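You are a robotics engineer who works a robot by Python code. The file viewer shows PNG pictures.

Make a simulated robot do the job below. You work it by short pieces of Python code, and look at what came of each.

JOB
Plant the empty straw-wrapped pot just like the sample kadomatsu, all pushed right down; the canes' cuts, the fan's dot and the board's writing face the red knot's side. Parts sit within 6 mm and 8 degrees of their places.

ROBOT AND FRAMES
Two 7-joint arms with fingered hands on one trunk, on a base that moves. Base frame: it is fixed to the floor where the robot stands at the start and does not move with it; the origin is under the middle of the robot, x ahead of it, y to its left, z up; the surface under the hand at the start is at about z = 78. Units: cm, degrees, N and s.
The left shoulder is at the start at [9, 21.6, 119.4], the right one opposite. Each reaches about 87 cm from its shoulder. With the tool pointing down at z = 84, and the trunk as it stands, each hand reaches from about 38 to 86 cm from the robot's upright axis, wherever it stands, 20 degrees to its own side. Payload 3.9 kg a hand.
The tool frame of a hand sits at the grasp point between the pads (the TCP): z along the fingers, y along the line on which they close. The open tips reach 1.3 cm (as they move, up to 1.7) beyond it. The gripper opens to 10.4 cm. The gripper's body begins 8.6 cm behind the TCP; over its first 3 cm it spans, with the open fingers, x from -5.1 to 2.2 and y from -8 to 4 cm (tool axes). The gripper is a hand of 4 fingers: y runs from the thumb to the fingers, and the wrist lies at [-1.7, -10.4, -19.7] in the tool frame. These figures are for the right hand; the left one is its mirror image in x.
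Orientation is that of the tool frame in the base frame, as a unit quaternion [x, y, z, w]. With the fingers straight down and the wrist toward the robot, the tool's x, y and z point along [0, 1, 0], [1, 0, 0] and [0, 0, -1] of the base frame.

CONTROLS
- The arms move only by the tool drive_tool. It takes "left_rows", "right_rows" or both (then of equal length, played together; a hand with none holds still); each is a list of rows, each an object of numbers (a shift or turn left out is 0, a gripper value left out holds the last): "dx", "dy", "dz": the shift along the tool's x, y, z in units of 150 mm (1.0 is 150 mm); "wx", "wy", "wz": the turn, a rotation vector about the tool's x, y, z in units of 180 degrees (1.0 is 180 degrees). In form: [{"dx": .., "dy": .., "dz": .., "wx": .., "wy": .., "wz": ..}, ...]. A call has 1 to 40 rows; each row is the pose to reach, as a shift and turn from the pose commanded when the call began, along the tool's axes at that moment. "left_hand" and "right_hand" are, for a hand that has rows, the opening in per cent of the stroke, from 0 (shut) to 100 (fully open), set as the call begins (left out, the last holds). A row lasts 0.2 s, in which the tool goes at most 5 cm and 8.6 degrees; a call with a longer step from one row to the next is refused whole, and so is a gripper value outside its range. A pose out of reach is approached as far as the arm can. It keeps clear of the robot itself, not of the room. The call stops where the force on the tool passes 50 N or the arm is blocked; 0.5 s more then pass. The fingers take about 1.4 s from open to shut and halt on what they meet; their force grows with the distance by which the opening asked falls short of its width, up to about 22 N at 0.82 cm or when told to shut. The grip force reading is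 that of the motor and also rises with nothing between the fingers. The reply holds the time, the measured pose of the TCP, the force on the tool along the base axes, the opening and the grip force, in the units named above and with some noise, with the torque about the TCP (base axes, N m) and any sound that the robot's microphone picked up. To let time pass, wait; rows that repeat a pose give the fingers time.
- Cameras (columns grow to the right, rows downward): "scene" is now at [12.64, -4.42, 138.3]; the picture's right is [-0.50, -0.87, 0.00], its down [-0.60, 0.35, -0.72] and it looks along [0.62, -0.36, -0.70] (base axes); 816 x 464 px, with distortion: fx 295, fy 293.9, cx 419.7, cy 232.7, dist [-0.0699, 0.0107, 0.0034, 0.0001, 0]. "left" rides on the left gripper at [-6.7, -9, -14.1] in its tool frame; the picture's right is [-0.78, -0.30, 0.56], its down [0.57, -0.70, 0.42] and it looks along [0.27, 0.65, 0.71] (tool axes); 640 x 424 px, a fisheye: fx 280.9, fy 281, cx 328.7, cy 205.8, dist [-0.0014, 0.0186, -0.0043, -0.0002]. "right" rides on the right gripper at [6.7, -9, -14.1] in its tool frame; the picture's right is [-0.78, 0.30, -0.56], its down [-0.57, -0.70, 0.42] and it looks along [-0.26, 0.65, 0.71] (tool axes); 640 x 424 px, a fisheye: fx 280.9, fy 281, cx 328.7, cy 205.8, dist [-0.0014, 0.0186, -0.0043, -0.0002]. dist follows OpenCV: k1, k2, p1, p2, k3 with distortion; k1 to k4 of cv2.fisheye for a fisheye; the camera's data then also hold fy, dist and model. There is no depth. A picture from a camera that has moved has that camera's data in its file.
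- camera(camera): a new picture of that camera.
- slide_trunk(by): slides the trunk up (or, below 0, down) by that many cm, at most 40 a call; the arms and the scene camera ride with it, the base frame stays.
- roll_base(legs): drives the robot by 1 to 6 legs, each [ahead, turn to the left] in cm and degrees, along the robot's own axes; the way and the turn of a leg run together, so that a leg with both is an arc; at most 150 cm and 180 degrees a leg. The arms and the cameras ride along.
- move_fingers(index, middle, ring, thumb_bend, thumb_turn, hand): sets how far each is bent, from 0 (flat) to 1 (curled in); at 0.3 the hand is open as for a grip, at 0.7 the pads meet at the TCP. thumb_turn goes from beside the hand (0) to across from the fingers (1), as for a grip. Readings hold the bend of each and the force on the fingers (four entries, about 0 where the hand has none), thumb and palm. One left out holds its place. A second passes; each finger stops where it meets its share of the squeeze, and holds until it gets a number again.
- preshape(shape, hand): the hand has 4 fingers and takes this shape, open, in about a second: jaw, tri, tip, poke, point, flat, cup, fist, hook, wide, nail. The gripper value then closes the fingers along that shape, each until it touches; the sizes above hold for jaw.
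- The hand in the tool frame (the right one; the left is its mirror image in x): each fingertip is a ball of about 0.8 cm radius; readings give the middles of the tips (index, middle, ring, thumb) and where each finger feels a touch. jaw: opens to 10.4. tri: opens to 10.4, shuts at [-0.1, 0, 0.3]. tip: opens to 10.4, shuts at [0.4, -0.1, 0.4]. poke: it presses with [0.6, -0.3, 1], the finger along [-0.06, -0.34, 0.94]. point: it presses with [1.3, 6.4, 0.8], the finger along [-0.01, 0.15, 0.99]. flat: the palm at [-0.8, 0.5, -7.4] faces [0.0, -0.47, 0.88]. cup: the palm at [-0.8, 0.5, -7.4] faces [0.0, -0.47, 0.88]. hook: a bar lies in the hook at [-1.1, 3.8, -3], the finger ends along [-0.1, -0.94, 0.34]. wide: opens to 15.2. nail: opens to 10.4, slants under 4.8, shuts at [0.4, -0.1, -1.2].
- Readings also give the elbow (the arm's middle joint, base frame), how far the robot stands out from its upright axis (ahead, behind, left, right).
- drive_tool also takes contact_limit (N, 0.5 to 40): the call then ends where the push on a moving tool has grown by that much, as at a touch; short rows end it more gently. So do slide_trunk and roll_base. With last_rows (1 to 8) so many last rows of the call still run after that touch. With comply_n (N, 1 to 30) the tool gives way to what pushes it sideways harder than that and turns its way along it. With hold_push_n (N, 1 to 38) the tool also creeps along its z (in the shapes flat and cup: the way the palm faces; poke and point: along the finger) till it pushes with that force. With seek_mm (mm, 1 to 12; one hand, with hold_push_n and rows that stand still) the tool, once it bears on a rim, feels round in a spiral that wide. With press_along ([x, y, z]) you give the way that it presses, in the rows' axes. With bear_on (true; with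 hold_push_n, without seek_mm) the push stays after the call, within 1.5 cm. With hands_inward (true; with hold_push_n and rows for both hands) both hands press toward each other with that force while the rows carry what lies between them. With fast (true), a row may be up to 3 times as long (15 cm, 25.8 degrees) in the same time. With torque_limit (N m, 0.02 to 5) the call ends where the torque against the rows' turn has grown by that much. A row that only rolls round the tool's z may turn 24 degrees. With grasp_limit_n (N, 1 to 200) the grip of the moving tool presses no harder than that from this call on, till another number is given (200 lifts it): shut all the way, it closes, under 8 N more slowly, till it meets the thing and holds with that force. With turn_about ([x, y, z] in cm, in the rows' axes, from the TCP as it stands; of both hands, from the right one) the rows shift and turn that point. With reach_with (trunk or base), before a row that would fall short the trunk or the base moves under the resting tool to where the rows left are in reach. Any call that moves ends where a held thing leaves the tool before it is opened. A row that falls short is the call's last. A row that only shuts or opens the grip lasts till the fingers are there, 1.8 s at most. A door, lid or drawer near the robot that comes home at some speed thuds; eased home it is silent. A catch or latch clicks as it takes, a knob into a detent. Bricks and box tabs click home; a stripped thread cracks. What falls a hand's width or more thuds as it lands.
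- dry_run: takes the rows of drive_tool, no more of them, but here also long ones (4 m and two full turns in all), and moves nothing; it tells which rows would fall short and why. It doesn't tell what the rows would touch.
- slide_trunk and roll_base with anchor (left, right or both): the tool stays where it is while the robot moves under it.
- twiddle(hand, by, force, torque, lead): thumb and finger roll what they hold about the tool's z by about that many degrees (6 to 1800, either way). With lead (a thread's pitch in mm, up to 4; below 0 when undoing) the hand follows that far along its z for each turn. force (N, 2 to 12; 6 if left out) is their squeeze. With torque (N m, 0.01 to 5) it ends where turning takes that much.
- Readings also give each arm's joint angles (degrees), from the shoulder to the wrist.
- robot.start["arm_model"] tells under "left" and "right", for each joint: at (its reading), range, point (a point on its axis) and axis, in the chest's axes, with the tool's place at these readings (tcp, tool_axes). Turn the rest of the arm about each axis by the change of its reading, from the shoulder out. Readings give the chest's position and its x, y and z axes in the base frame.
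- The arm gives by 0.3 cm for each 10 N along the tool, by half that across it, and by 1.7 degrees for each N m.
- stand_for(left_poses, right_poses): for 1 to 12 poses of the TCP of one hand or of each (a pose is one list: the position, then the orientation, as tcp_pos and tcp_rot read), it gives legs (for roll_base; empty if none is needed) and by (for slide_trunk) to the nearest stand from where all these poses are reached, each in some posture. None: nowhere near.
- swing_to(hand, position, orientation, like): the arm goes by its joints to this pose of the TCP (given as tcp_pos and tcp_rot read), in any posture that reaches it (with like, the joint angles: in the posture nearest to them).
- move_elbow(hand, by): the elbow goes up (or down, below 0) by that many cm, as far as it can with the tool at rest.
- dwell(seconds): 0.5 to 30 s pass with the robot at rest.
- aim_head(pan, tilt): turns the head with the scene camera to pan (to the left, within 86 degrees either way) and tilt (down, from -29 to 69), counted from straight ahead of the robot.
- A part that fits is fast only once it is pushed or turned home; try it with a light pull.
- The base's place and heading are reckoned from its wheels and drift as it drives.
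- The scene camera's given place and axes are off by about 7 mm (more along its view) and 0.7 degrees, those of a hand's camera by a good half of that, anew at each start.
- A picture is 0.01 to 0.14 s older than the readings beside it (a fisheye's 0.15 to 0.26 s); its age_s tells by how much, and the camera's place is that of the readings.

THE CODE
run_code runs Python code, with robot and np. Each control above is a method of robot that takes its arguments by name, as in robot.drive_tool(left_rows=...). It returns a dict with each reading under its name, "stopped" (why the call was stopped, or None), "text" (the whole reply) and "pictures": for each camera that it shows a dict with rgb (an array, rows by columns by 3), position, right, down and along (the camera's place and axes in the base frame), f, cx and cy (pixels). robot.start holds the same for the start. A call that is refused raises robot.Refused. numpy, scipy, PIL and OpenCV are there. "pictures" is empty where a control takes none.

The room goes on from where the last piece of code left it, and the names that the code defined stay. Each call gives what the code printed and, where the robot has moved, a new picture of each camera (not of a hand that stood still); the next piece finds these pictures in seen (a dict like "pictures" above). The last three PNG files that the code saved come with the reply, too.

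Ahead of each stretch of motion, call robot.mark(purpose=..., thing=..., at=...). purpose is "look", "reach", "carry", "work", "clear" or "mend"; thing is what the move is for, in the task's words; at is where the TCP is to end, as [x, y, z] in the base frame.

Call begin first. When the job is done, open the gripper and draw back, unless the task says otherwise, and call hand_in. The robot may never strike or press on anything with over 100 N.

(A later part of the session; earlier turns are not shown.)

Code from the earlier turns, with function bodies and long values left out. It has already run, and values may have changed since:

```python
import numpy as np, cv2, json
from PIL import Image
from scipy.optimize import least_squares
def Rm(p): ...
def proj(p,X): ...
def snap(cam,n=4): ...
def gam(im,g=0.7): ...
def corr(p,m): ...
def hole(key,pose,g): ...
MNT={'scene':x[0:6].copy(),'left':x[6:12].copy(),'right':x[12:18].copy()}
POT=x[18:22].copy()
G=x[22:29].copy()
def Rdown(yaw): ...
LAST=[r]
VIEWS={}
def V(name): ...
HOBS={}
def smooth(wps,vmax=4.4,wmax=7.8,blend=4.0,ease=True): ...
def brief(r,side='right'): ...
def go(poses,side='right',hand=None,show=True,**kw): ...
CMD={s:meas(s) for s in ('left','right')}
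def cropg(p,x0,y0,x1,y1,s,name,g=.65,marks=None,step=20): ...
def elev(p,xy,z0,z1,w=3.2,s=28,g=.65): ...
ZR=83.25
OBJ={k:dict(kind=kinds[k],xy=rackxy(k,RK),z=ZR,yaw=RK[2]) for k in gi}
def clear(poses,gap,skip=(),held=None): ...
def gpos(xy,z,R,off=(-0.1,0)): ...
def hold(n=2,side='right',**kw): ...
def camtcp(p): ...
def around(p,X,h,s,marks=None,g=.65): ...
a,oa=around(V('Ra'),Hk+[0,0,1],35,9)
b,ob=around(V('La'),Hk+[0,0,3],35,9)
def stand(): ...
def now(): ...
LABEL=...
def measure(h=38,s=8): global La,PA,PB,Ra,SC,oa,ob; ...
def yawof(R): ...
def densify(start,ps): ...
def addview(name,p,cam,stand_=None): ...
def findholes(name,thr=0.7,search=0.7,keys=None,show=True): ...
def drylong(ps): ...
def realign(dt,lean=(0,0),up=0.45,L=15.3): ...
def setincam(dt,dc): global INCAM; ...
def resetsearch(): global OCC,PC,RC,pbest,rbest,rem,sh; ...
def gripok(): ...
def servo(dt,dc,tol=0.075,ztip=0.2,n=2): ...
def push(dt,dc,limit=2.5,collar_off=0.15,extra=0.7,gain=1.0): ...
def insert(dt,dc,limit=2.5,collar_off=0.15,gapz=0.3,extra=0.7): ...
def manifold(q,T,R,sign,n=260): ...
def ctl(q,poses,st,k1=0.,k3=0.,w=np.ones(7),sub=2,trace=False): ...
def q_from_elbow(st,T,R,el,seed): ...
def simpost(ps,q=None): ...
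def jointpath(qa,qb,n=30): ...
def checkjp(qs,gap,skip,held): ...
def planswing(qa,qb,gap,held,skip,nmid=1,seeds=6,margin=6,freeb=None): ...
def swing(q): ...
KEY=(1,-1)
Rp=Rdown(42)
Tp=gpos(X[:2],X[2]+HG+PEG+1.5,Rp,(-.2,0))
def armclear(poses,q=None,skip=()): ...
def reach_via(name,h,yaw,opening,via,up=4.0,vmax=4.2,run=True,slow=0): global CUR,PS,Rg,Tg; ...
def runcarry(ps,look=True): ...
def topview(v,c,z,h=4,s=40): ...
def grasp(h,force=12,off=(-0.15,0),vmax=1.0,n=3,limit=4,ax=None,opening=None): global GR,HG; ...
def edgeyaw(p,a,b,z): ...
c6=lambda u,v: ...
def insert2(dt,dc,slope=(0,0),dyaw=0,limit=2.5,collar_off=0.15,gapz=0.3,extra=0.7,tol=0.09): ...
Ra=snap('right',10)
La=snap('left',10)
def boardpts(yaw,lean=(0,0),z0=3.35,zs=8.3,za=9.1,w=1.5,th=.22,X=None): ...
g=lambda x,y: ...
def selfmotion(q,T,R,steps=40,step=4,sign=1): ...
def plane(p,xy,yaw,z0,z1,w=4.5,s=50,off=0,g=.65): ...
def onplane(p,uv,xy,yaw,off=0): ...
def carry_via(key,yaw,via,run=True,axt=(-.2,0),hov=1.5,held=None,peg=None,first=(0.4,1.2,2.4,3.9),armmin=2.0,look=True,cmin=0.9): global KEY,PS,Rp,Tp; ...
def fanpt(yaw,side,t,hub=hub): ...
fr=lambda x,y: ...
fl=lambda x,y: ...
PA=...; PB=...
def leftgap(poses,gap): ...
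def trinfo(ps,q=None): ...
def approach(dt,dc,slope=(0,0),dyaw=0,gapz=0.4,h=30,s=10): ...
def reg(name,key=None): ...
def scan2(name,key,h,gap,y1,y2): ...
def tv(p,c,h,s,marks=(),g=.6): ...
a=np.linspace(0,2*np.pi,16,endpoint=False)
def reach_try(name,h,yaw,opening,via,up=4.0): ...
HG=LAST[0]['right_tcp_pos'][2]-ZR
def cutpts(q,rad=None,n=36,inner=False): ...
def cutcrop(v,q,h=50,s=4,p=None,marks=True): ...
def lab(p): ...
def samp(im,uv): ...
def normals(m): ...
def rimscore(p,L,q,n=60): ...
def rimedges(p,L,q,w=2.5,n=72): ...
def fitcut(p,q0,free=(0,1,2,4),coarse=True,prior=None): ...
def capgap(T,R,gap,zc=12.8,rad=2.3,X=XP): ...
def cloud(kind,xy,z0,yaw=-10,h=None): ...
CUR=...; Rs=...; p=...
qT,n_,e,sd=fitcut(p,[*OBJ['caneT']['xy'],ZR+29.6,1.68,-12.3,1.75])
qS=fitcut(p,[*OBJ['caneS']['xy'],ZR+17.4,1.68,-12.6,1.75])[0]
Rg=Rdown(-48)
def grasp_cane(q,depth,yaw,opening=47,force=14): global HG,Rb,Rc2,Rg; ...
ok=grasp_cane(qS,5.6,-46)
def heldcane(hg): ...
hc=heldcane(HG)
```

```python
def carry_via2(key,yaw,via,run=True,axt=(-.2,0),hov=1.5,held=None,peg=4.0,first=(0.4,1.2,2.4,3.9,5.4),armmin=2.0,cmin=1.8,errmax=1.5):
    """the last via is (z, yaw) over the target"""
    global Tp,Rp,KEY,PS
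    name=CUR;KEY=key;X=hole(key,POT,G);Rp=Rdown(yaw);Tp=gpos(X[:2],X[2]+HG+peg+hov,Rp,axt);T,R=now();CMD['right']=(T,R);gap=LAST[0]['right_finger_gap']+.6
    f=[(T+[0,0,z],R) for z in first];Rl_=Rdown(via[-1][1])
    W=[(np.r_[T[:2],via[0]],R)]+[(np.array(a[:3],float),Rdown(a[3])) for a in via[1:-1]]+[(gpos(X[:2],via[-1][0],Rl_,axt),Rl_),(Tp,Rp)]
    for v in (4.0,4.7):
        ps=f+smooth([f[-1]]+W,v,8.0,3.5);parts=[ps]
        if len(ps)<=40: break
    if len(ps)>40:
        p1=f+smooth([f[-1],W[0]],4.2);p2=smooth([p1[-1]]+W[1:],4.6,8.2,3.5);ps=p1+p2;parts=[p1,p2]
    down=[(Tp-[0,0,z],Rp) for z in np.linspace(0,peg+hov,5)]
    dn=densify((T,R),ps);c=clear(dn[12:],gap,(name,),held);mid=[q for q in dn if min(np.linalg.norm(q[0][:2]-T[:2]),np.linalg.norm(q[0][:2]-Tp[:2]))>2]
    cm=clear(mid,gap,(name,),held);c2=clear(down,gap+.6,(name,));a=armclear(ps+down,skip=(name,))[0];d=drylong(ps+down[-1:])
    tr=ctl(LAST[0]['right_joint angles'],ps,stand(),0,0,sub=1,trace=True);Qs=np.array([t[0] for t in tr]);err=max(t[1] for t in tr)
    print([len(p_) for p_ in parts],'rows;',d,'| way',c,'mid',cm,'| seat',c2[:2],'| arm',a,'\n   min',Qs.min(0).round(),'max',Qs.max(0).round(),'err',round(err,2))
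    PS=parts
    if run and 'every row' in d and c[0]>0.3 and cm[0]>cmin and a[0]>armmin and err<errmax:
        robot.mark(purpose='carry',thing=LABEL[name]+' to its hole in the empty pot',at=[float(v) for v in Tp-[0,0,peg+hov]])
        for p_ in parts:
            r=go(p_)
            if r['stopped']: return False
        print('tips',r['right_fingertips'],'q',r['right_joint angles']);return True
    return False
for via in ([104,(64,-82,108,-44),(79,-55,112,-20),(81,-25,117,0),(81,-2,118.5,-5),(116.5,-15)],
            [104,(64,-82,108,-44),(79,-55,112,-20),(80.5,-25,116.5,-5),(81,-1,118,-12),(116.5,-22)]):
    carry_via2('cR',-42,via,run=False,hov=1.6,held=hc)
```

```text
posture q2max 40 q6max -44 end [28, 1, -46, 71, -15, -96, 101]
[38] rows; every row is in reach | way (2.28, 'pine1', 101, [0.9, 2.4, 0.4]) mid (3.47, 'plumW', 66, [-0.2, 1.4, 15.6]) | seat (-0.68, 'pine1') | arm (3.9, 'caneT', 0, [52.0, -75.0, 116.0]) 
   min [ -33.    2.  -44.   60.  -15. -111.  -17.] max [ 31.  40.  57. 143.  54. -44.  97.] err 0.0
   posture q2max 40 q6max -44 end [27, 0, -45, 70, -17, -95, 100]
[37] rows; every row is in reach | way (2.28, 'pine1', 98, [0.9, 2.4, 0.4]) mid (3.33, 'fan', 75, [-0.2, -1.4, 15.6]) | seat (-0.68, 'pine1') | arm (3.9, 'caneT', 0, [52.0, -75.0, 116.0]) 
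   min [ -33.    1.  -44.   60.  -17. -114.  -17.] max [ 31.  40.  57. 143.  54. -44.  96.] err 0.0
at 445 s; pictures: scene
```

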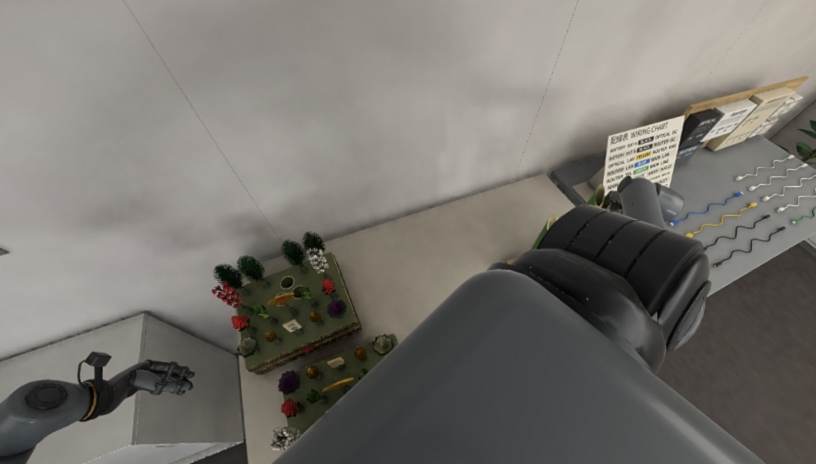

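```python
ok=carry_via2('cR',-42,[104,(64,-82,108,-44),(79,-55,112,-20),(81,-25,117,0),(81,-2,118.5,-5),(116.5,-15)],run=True,hov=1.6,held=hc);print(ok)
def cmeasure(zs=(0,),h=42,s=7,n=8):
    global PA,PB,Ra,La,oa,ob,SC
    Ra=snap('right',n);La=snap('left',n);addview('Ra',Ra,'right',1);addview('La',La,'left',1);findholes('Ra',show=False);findholes('La',show=False)
    PA,PB=reg('Ra',KEY),reg('La',KEY);X=hole(KEY,POT,G);a=np.linspace(0,2*np.pi,20,endpoint=False)
    ring=np.vstack([X+np.c_[1.76*np.cos(a),1.76*np.sin(a),np.full(20,z)] for z in zs])
    ia,oa=around(PA,X+[0,0,2],h,s,proj(PA,ring));ib,ob=around(PB,X+[0,0,3],h,s,proj(PB,ring));SC=(h,s)
    Image.fromarray(np.hstack([ia,ib])).save('a.png');print('holes',list(HOBS['Ra']),list(HOBS['La']))
if ok:
    r=hold(2) if False else None
    cmeasure();print(LAST[0]['right_finger forces'],LAST[0]['right_wrist_force'])
    X=hole(KEY,POT,G);Image.fromarray(np.hstack([elev(PB,X[:2],X[2]-2,X[2]+17,w=4,s=40),elev(PA,X[:2],X[2]-5,X[2]+14,w=4,s=40)])).save('b.png')
```

```text
posture q2max 40 q6max -44 end [28, 1, -46, 71, -15, -96, 101]
[38] rows; every row is in reach | way (2.28, 'pine1', 101, [0.9, 2.4, 0.4]) mid (3.47, 'plumW', 66, [-0.2, 1.4, 15.6]) | seat (-0.68, 'pine1') | arm (3.9, 'caneT', 0, [52.0, -75.0, 116.0]) 
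   min [ -33.    2.  -44.   60.  -15. -111.  -17.] max [ 31.  40.  57. 143.  54. -44.  97.] err 0.0
t=453.0 stop=None pos=[89.24, 1.44, 104.57] F=[0.4, 0.1, -1.1] M=[0.01, 0.05, -0.02] gap=2.55 ff=[5.5, 8.0, 0.1, 0.0, 12.3, 0.0]
tips [[0.76, 1.83, 0.44], [-1.03, 2.2, 0.43], [-3.06, -0.43, -6.54], [0.01, -2.19, 0.39]] q [30.7, 5.0, -47.5, 81.4, -10.5, -104.8, 99.3]
True
holes ['cB', 'cL'] ['cB']
[5.5, 8.0, 0.1, 0.0, 12.3, 0.0] [0.4, 0.1, -1.1]
at 453 s; pictures: scene, right, a.png, b.png
```

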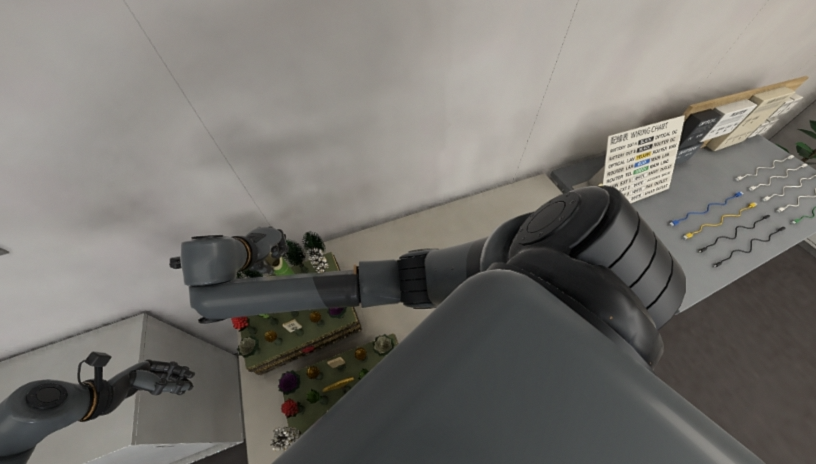

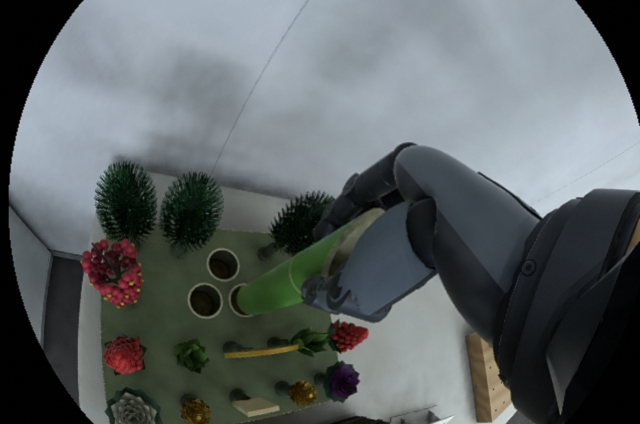

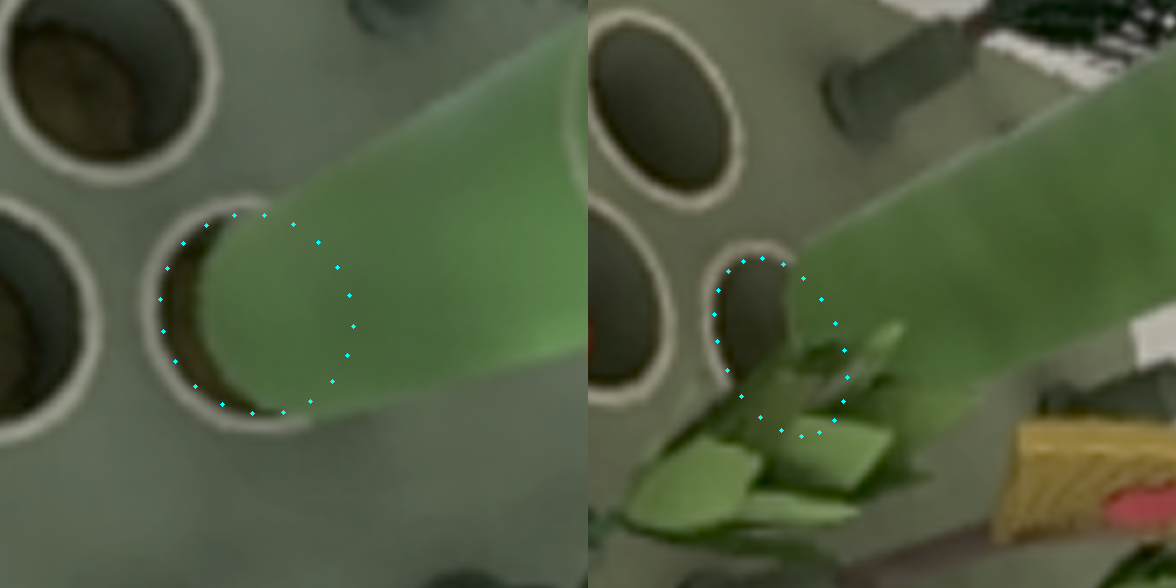

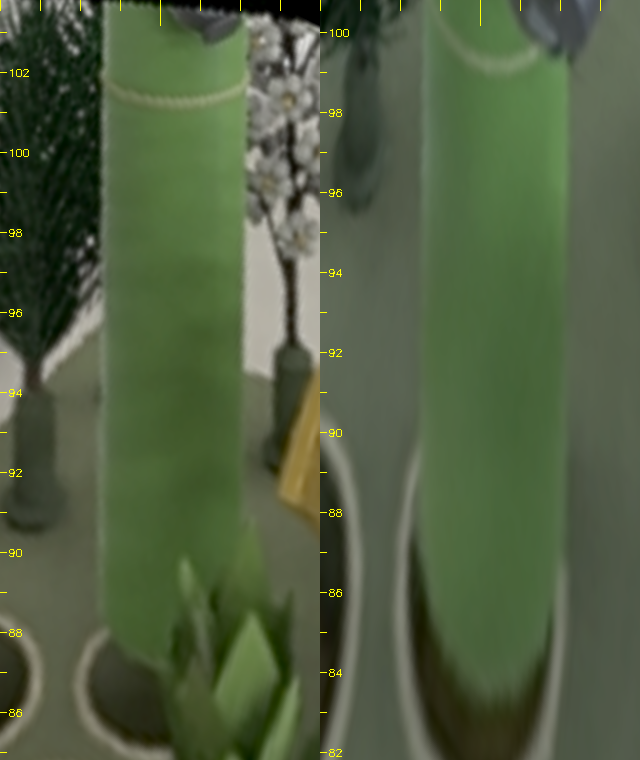

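```python
def green(p):
    f=cv2.GaussianBlur(p['rgb'].astype(np.float32),(0,0),0.5);return ((f[...,1]-(f[...,0]+f[...,2])/2)/(f[...,1]+8)).astype(np.float32)
def canepts(p,q,ts,r=1.76,span=78,rf=None):
    """q: foot x,y,z and slopes; gives outline points and points just inside"""
    c=np.array(q[:3]);u=np.array([q[3],q[4],1.]);u/=np.linalg.norm(u);d=p['position']-c;d-=u*(d@u);D=np.linalg.norm(d);e1=d/D;e2=np.cross(u,e1);al=np.arccos(r/D)
    P=[];I=[]
    for sg in (1,-1):
        n=np.cos(al)*e1+sg*np.sin(al)*e2
        for t in ts: P.append(c+u*t+r*n);I.append(c+u*t+(r-.1)*n)
    rf=r if rf is None else rf
    for a in np.radians(np.arange(-span,span+1,6)):
        n=np.cos(a)*e1+np.sin(a)*e2;P.append(c+rf*n);I.append(c+(rf-.1)*n)
    return np.array(P),len(ts)
def outline(p,q,ts,**k):
    P,n=canepts(p,q,ts,**k);m=proj(p,P);N=np.zeros_like(m);mid=proj(p,[np.array(q[:3])+[0,0,3]])[0]
    for sl_ in (slice(0,n),slice(n,2*n),slice(2*n,None)):
        t=np.gradient(m[sl_],axis=0);nn=np.c_[t[:,1],-t[:,0]];nn/=np.linalg.norm(nn,axis=1)[:,None];N[sl_]=nn*np.sign(((m[sl_]-mid)*nn).sum())
    return m,N
def fitcane(views,q0,sig=(1,1,.15,.05,.05),ws=(4,2.5,1.5,1.5),masks=None,gmin=0.035,**k):
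    q=np.array(q0,float);Gs=[green(p) for p,_ in views]
    for w in ws:
        obs=[]
        for j,((p,ts),Gm) in enumerate(zip(views,Gs)):
            m,N=outline(p,q,ts,**k);tt=np.arange(-w-1,w+1.01,.125);S=samp(Gm,m[:,None]+N[:,None]*tt[None,:,None]);g=S[:,:-8]-S[:,8:];t2=(tt[8:]+tt[:-8])/2;kk=g.argmax(1)
            E=m+N*t2[kk][:,None];ok=(kk>0)&(kk<len(t2)-1)&(g.max(1)>gmin)&(m[:,0]>2)&(m[:,0]<636)&(m[:,1]>2)&(m[:,1]<421)
            if masks is not None and masks[j] is not None: ok&=masks[j](E)
            obs.append((E,N,ok))
        def f(x): return np.concatenate([((outline(p,x,ts,**k)[0]-E)*N).sum(1)[ok]/.3 for (p,ts),(E,N,ok) in zip(views,obs)]+[(x-q0)/np.array(sig)])
        s=least_squares(f,q,loss='cauchy');q=s.x
    sd=np.sqrt(np.diag(np.linalg.inv(s.jac.T@s.jac)));return q,[int(o[2].sum()) for o in obs],round(float(np.median(np.abs(s.fun))*.3),2),sd.round(3),obs
def showcane(views,q,obs,name='b.png',h=60,s=5):
    ims=[]
    for (p,ts),(E,N,ok) in zip(views,obs):
        c=proj(p,[np.array(q[:3])+[0,0,4]])[0];im=cropg(p,c[0]-h,c[1]-h,c[0]+h,c[1]+h,s,None,marks=outline(p,q,ts)[0])[:2*h*s-1,:2*h*s-1].copy()
        for e in E[ok]: cv2.circle(im,(int(round((e[0]-c[0]+h)*s)),int(round((e[1]-c[1]+h)*s))),1,(255,0,0),-1)
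        ims.append(im)
    Image.fromarray(np.hstack(ims)).save(name)
X=hole(KEY,POT,G);zf=LAST[0]['right_tcp_pos'][2]-HG-4
VW=[(PA,np.arange(.6,12.5,.5)),(PB,np.arange(.6,13,.5))]
q,n_,e,sd,obs=fitcane(VW,np.r_[X[0]-.35,X[1],zf,0,0],sig=(1,1,.5,.05,.05));print((q-np.r_[X,0,0]).round(3).tolist(),n_,e,sd,'expected z',zf-X[2]);showcane(VW,q,obs)
q1,n_,e,sd,o1=fitcane(VW[:1],q,sig=(1,1,.05,.05,.02));print((q1-np.r_[X,0,0]).round(3).tolist(),n_,e,sd)
for rr in (1.7,1.73,1.79):
    q1,n_,e,sd,o1=fitcane(VW,q,sig=(1,1,.5,.05,.05),r=rr);print(rr,(q1-np.r_[X,0,0]).round(3).tolist(),n_,e)
```

```text
[-0.384, 0.242, 2.299, -0.005, -0.037] [65, 71] 0.59 [0.02 0.03 0.05 0.   0.01] expected z 1.8284567508366365
[-0.239, 0.27, 2.283, -0.023, -0.049] [63] 0.25 [0.02 0.03 0.06 0.   0.01]
1.7 [-0.321, 0.361, 2.411, -0.018, -0.018] [64, 68] 0.39
1.73 [-0.304, 0.322, 2.383, -0.019, -0.031] [65, 67] 0.44
1.79 [-0.453, 0.191, 2.252, 0.007, -0.061] [57, 62] 0.39
at 453 s; pictures: b.png
```

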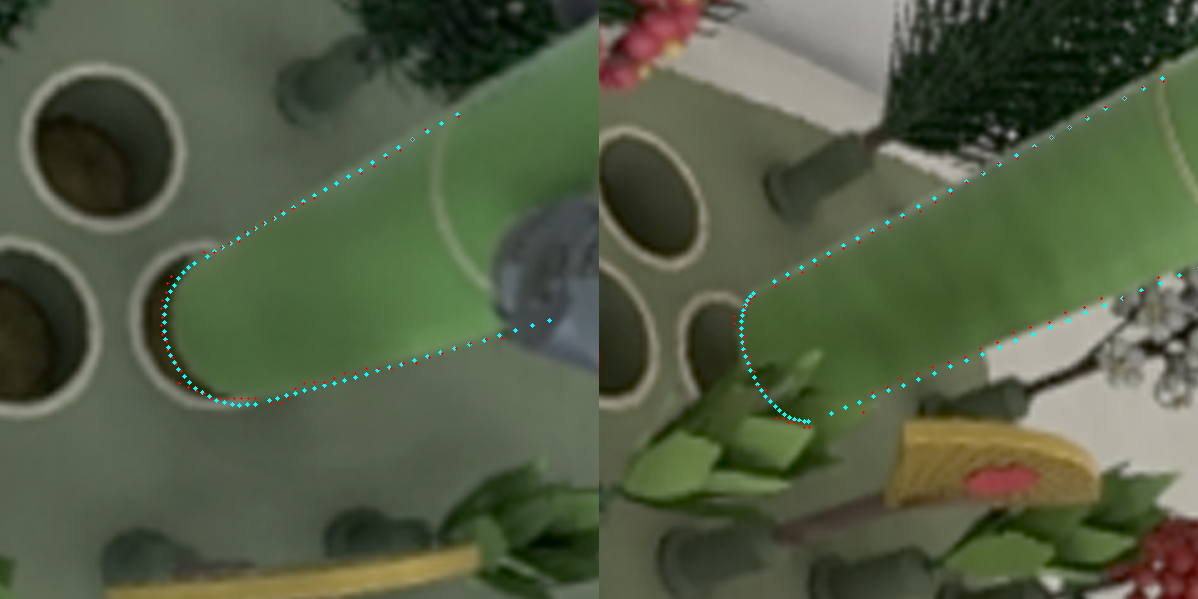

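```python
def zoom(p,Xc,h=24,s=12,marks=None):
    c=proj(p,[Xc])[0];im=cropg(p,c[0]-h,c[1]-h,c[0]+h,c[1]+h,s,None,g=1.0,marks=None)[:2*h*s-1,:2*h*s-1].astype(float)
    lo,hi=np.percentile(im,[.5,99.5]);im=(np.clip((im-lo)/(hi-lo),0,1)**.8*255).astype(np.uint8).copy()
    for m in (marks if marks is not None else []): cv2.circle(im,(int(round((m[0]-c[0]+h)*s)),int(round((m[1]-c[1]+h)*s))),1,(255,0,255),-1)
    return im,c-h
Image.fromarray(np.hstack([zoom(PA,X+[0,0,1.5])[0],zoom(PB,X+[0,0,2])[0]])).save('a.png')
Image.fromarray(np.hstack([tv(PA,X+[0,0,1.83],3,90,X[:2]+1.76*np.c_[np.cos(a),np.sin(a)]),tv(PA,X,3,90,X[:2]+1.76*np.c_[np.cos(a),np.sin(a)])])).save('b.png');print(PA['position']-X,PB['position']-X, camtcp(Ra)[0]-X, PA['position']-V('Ra')['position'],PB['position']-V('La')['position'])
```

```text
[-2.73 11.38 32.85] [-10.05  28.13  27.17] [-0.09  0.03 17.85] [ 0.09  0.   -0.05] [-0.02 -0.   -0.01]
at 453 s; pictures: a.png, b.png
```

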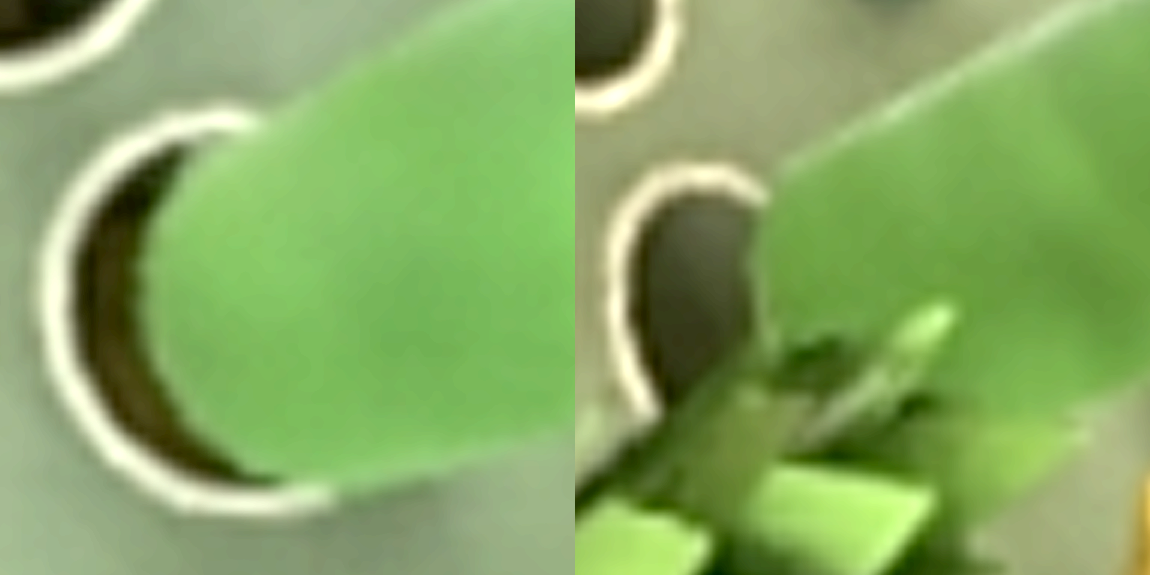

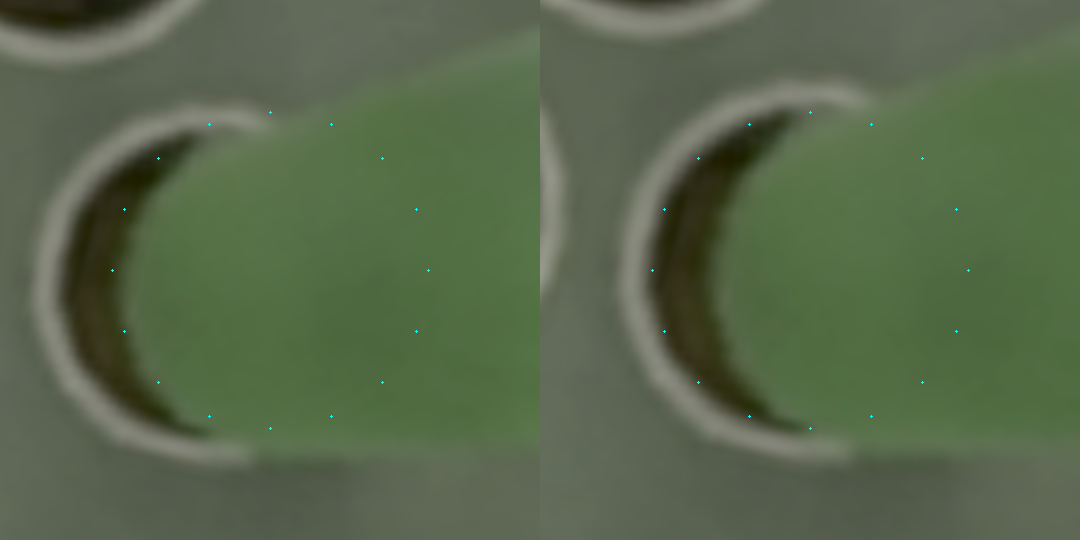

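```python
def fitcane(views,q0,sig=(1,1,.15,.05,.05),ws=(4,2.5,1.5,1.5),masks=None,gmin=6,**k):
    q=np.array(q0,float);q0=np.array(q0,float);Ls=[cv2.GaussianBlur(cv2.cvtColor(gam(p['rgb'],.8),cv2.COLOR_RGB2LAB).astype(np.float32),(0,0),.5) for p,_ in views]
    for w in ws:
        obs=[]
        for j,((p,ts),L) in enumerate(zip(views,Ls)):
            m,N=outline(p,q,ts,**k);tt=np.arange(-w-1,w+1.01,.125);uv=m[:,None]+N[:,None]*tt[None,:,None];S=samp(L,uv);n=len(ts);t2=(tt[8:]+tt[:-8])/2
            g=np.linalg.norm((S[:,:-8]-S[:,8:])*[1,1.3,1.3],axis=2);g[2*n:]=(S[2*n:,:-8,0]-S[2*n:,8:,0]);kk=g.argmax(1)
            E=m+N*t2[kk][:,None];ins=samp(L,(E-N*2.5)[None])[0];out=samp(L,(E+N*2.0)[None])[0]
            ok=(kk>0)&(kk<len(t2)-1)&(g.max(1)>gmin)&(m[:,0]>2)&(m[:,0]<636)&(m[:,1]>2)&(m[:,1]<421)&(ins[:,1]<116)&(out[:,1]>117)
            ok[2*n:]&=(ins[2*n:,0]-out[2*n:,0]>14)
            if masks is not None and masks[j] is not None: ok&=masks[j](E)
            obs.append((E,N,ok))
        def f(x): return np.concatenate([((outline(p,x,ts,**k)[0]-E)*N).sum(1)[ok]/.3 for (p,ts),(E,N,ok) in zip(views,obs)]+[(x-q0)/np.array(sig)])
        s=least_squares(f,q,loss='cauchy');q=s.x
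    sd=np.sqrt(np.diag(np.linalg.inv(s.jac.T@s.jac)));return q,[int(o[2].sum()) for o in obs],round(float(np.median(np.abs(s.fun))*.3),2),sd.round(3),obs
for rr in (1.72,1.75,1.78):
    q,n_,e,sd,obs=fitcane(VW,np.r_[X[0]-.33,X[1],zf+.2,0,0],sig=(1,1,.5,.05,.03),r=rr);print(rr,(q-np.r_[X,0,0]).round(3).tolist(),n_,e,sd)
q,n_,e,sd,obs=fitcane(VW,np.r_[X[0]-.33,X[1],zf+.2,0,0],sig=(1,1,.5,.05,.03),r=1.75);showcane(VW,q,obs)
print(LAST[0]['right_touch'] if 'right_touch' in LAST[0] else '')
```

```text
1.72 [-0.279, 0.026, 2.006, -0.015, 0.033] [56, 49] 0.42 [0.02 0.03 0.06 0.   0.01]
1.75 [-0.243, -0.031, 1.996, -0.018, 0.03] [56, 51] 0.29 [0.02 0.04 0.06 0.   0.01]
1.78 [-0.24, -0.058, 2.004, -0.014, 0.017] [57, 48] 0.25 [0.02 0.03 0.05 0.   0.01]
[[0.57, 1.6, 0.4], [-0.96, 1.72, 0.34], None, [-0.07, -1.76, 0.28]]
at 453 s; pictures: b.png
```

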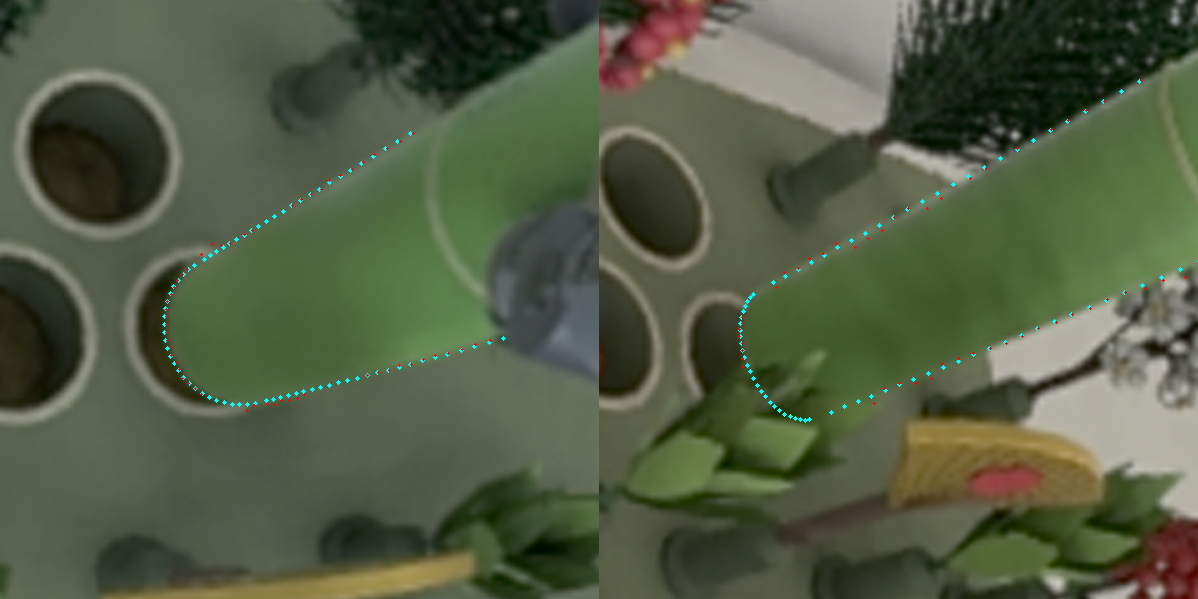

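```python
def cstep(d,zleft,mark=True):
    T,R=CMD['right'];dz=max(0,d[2]-zleft);T1=T-[d[0],d[1],0]
    if mark: robot.mark(purpose='work',thing='push the '+LABEL[CUR]+' right down into its hole',at=[float(v) for v in T1-[0,0,d[2]+4]])
    n=max(2,int(np.ceil(max(np.hypot(*d[:2])/.5,dz/.7))))
    ps=[(T+(T1-T)*i/n-[0,0,dz*.6*i/n],R) for i in range(1,n+1)]+([(T1-[0,0,dz*.88],R),(T1-[0,0,dz],R)] if dz>.3 else [(T1-[0,0,dz],R)])
    return go(ps,show=False,contact_limit=2)
def cfit(q0,ts=np.arange(.6,12.5,.5),sz=.15):
    global VW
    cmeasure();X=hole(KEY,POT,G);VW=[(PA,ts),(PB,ts)]
    q,n_,e,sd,obs=fitcane(VW,q0,sig=(1,1,sz,.03,.02),r=1.77,ws=(3,2,1.5,1.5));print('foot',(q-np.r_[X,0,0]).round(3).tolist(),n_,e,sd)
    a=np.linspace(0,2*np.pi,24,endpoint=False);ci=np.c_[np.cos(a),np.sin(a)]
    Image.fromarray(np.hstack([tv(PA,X+[0,0,q[2]-X[2]],3,90,X[:2]+1.77*ci),tv(PA,X,3,90,X[:2]+1.8*ci)])).save('b.png')
    Image.fromarray(np.hstack([zoom(PA,X+[0,0,.5],marks=outline(PA,q,ts[:5],r=1.77)[0][::2])[0],zoom(PB,X+[0,0,1],marks=outline(PB,q,ts[:5],r=1.77)[0][::2])[0]])).save('a.png')
    return q
z0=camtcp(Ra)[0][2];setincam(np.array([-.27,-.05,2.0]),np.array([-.27,-.05,6.0]))
r=cstep(np.array([-.27,-.05,2.0]),0.45);print(brief(r))
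q=cfit(np.r_[X+[0,0,.45],0,0],sz=.3);print('tracked',[PA['position']+Rm(PA)@c-X for c in INCAM][0])
```

```text
t=454.5 stop=None pos=[89.39, 1.58, 102.99] F=[0.9, 0.2, -1.4] M=[-0.03, 0.03, 0.02] gap=2.55 ff=[5.6, 8.2, 0.0, 0.0, 12.4, 0.1]
holes ['cB', 'cL'] ['cB']
foot [-0.221, 0.462, 0.98, -0.005, -0.02] [44, 38] 0.2 [0.02 0.09 0.11 0.   0.01]
tracked [-0.16  0.08  0.29]
at 455 s; pictures: scene, right, b.png, a.png
```

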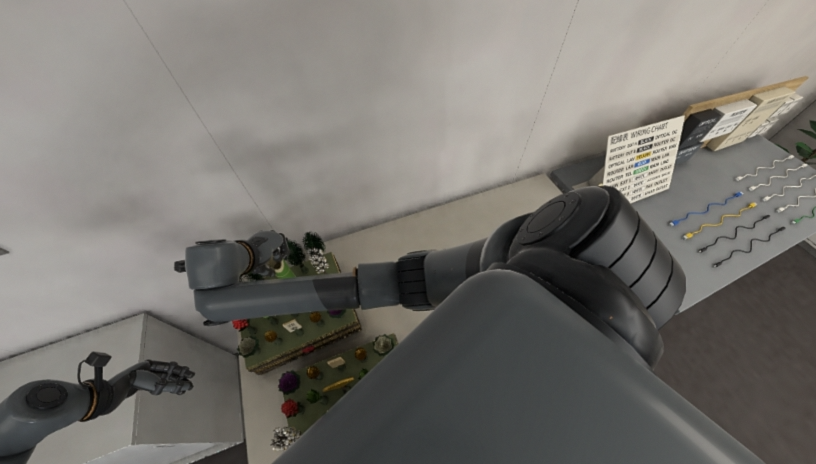

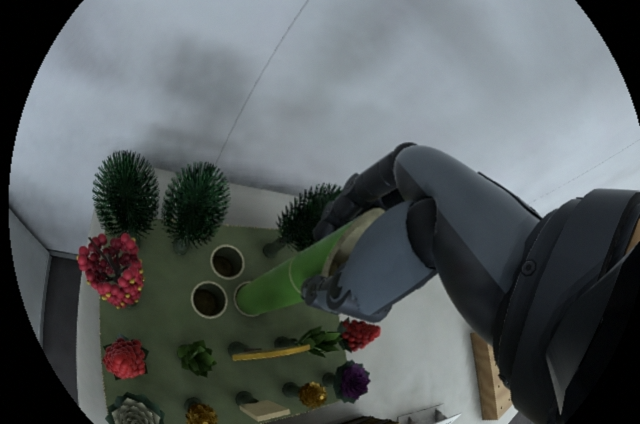

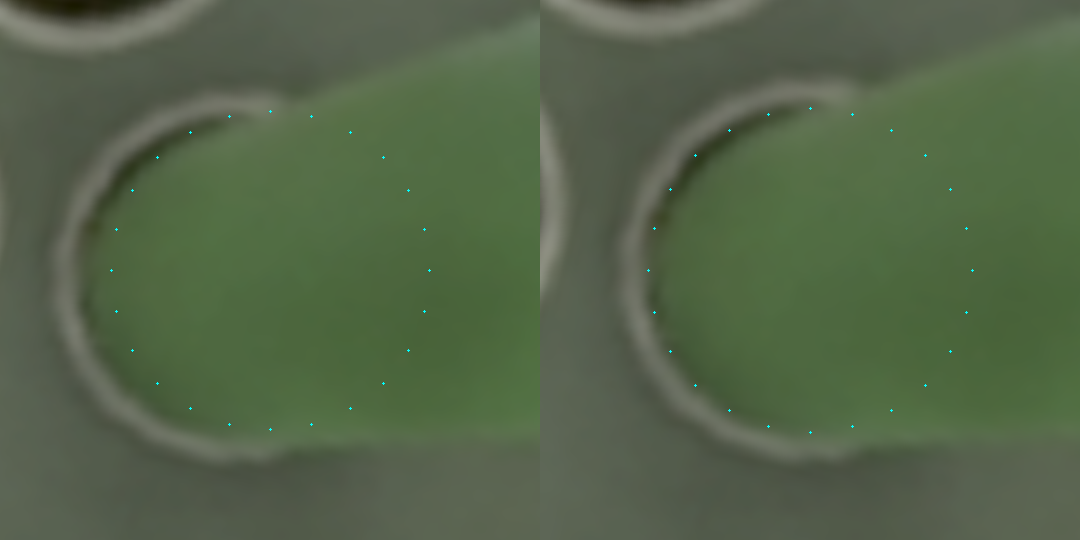

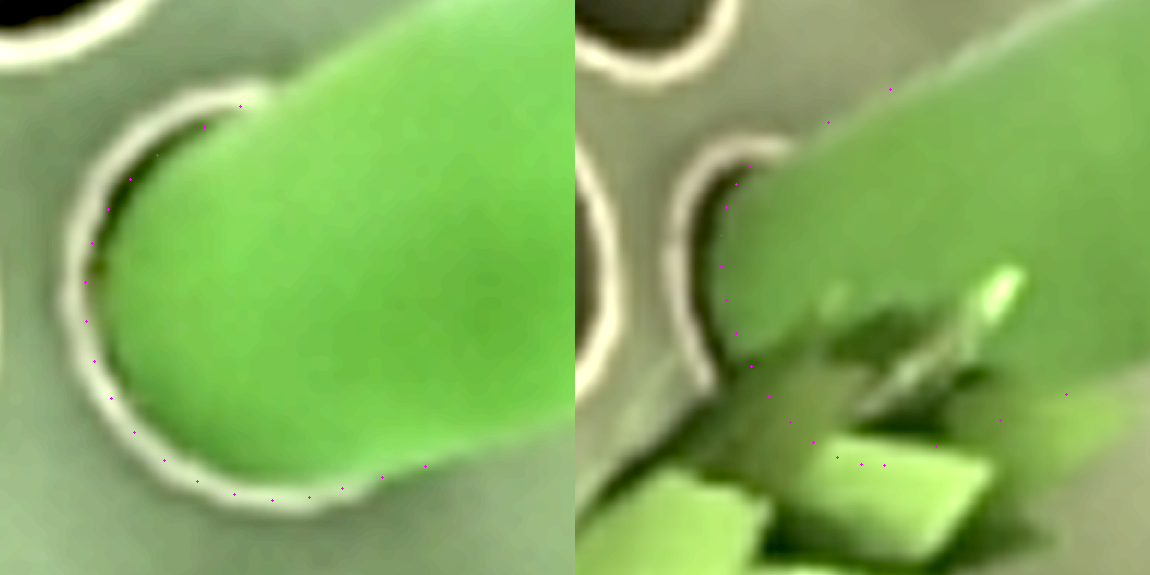

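```python
setincam(np.array([-.16,0.0,.35]),np.array([-.16,0,4.35]))
r=cstep(np.array([-.17,0.0,.35]),0.3,mark=False);print(brief(r))
def clook():
    cmeasure();X=hole(KEY,POT,G);d=[PA['position']+Rm(PA)@c-X for c in INCAM][0];print('tracked',d.round(3).tolist())
    a=np.linspace(0,2*np.pi,24,endpoint=False);ci=np.c_[np.cos(a),np.sin(a)];qq=np.r_[X+[0,0,max(0,d[2])],0,0];ts=np.arange(.6,3,.5)
    Image.fromarray(np.hstack([zoom(PA,X+[0,0,.5],marks=outline(PA,qq,ts,r=1.76)[0][::2])[0],zoom(PB,X+[0,0,1],marks=outline(PB,qq,ts,r=1.76)[0][::2])[0]])).save('a.png');return d
d=clook()
```

```text
t=455.3 stop=None pos=[89.61, 1.47, 102.83] F=[0.1, -0.1, -1.1] M=[0.0, -0.03, 0.0] gap=2.55 ff=[5.5, 8.1, 0.0, 0.0, 12.3, 0.0]
holes ['cB', 'cL'] ['cB']
tracked [-0.045, 0.004, 0.326]
at 455 s; pictures: scene, a.png
```

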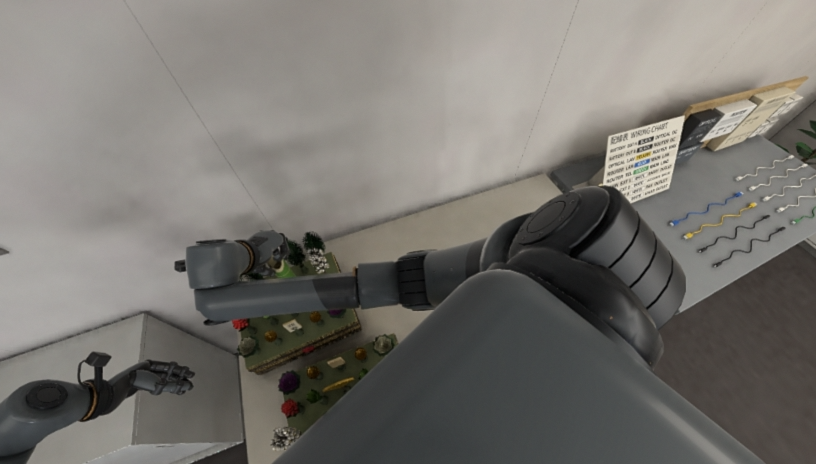

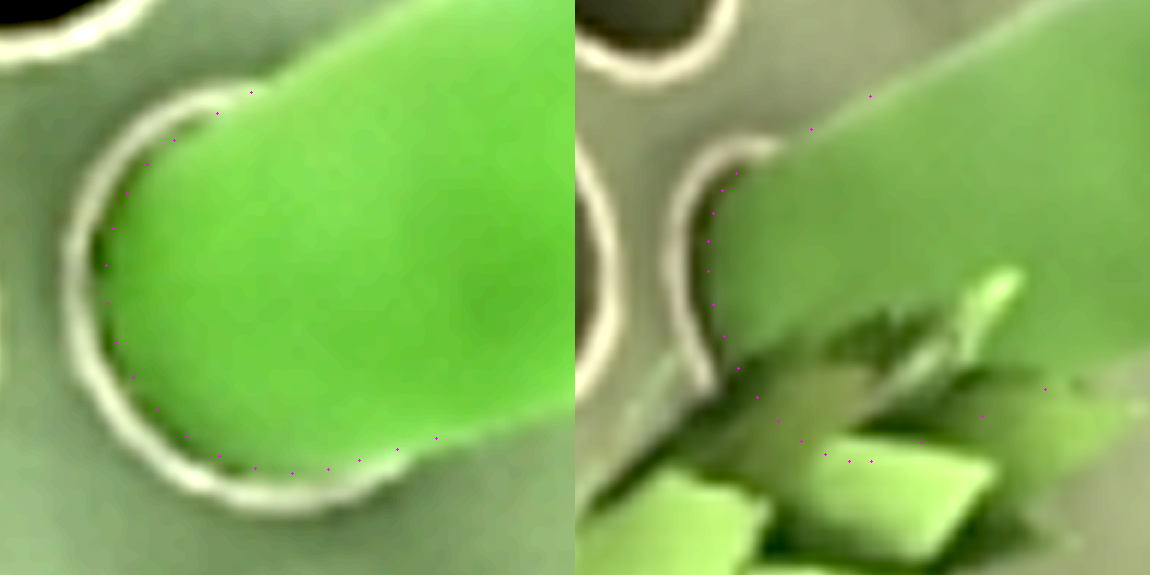

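```python
def cpush(d,deep,limit=2.5,dxy=(0,0)):
    T,R=CMD['right'];tot=d[2]+deep;zs=list(np.arange(.15,d[2]+.7,.17));zs+=list(np.arange(zs[-1]+.3,tot-.15,.4))+[tot]
    r=go([(T+[dxy[0],dxy[1],-z],R) for z in zs],contact_limit=limit,show=False);print(brief(r));return r
r=cpush(d,3.0,dxy=(.03,0));d=clook();print(LAST[0]['right_tcp_pos'][2]-POT[2],HG)
Image.fromarray(np.hstack([elev(PB,X[:2],X[2]-1,X[2]+17,w=8,s=40)])).save('b.png');cropg(Ra,250,160,410,320,5,'c.png')
```

```text
t=458.2 stop=None pos=[89.7, 1.5, 99.56] F=[0.2, 0.4, -1.2] M=[0.05, 0.02, -0.03] gap=2.69 ff=[5.7, 8.4, 0.0, 0.0, 12.8, 0.1]
holes ['cB', 'cL'] ['cB']
tracked [0.071, 0.057, -3.062]
12.758456750836643 11.939999999999998
at 458 s; pictures: scene, right, a.png, b.png, c.png
```

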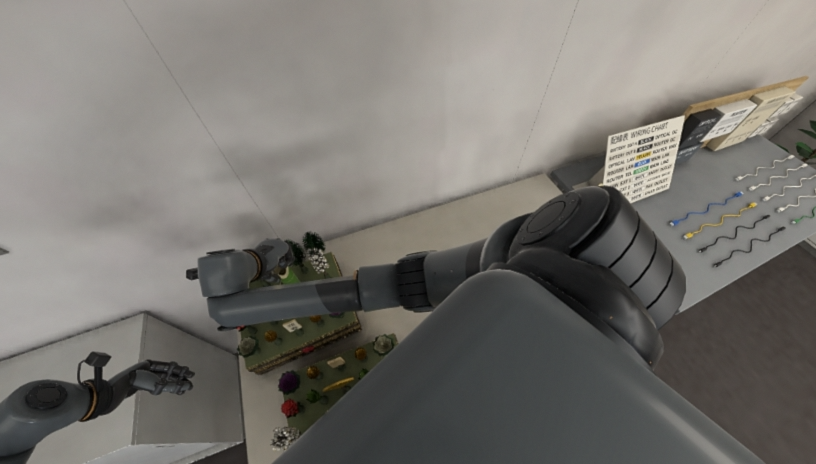

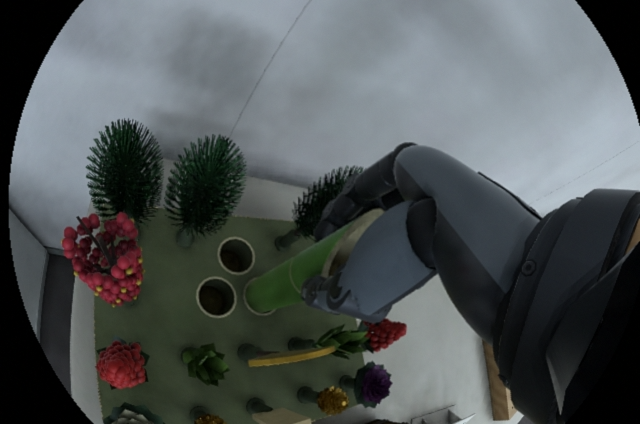

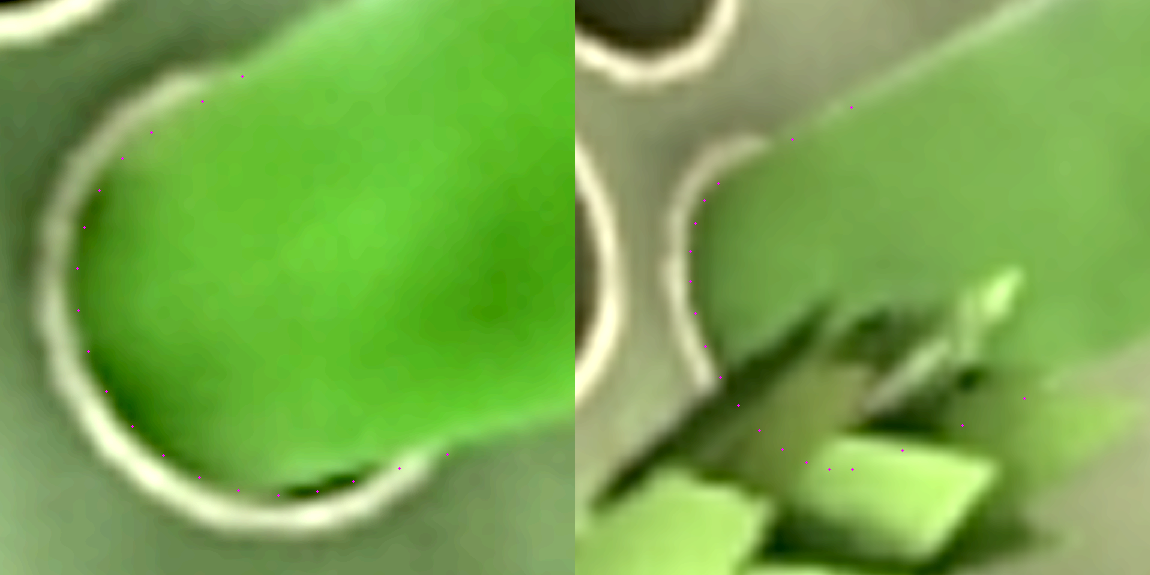

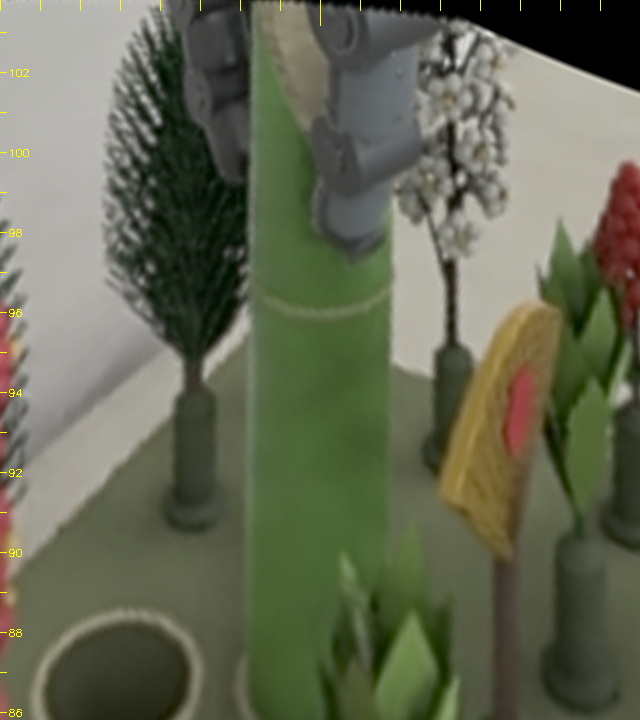

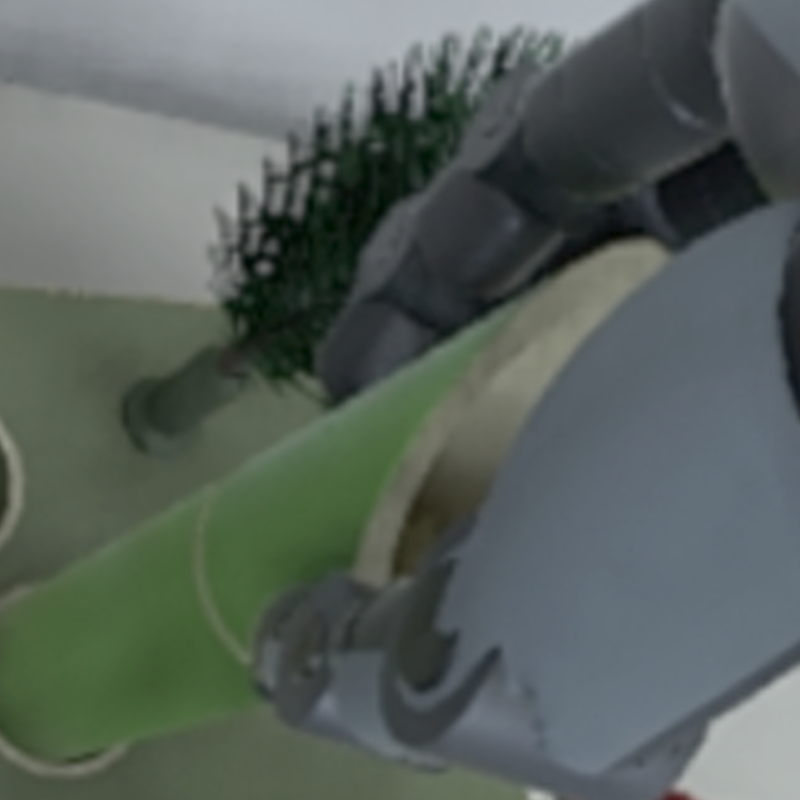

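```python
zt=X[2]+17.45+0.9
for z in (zt-.15,zt,zt+.15):
    print(fitcut(PA,[X[0]+.03,X[1],z,1.68,-9,1.75],free=(0,1,4),coarse=False))
qq=fitcut(PA,[X[0]+.03,X[1],zt,1.68,-9,1.75],free=(0,1,4),coarse=False)[0]
print(yawof(now()[1]))
a_=cropg(Ra,270,190,400,320,5,None,g=.75,marks=proj(PA,cutpts(qq)));b_=cropg(Rc2,270,190,400,320,5,None,g=.75,marks=proj(PA,cutpts(qq)))
Image.fromarray(np.hstack([a_,b_])).save('a.png')
Lb=VIEWS['LsetP1']['p'];Image.fromarray(np.hstack([cropg(Lb,510,20,640,130,5,None),cropg(La,510,20,640,130,5,None,marks=proj(PB,cutpts(qq)))])).save('b.png')
```

```text
(array([ 89.34,   1.31, 105.  ,   1.68,  -8.  ,   1.75]), 15, 0.24, array([0.03, 0.2 , 5.58]))
(array([ 89.28,   1.43, 105.15,   1.68,  -8.86,   1.75]), 16, 0.16, array([0.02, 0.08, 2.18]))
(array([ 89.18,   1.76, 105.3 ,   1.68,  -4.78,   1.75]), 16, 0.1, array([0.03, 0.18, 4.53]))
-41.84230988363734
at 458 s; pictures: a.png, b.png
```

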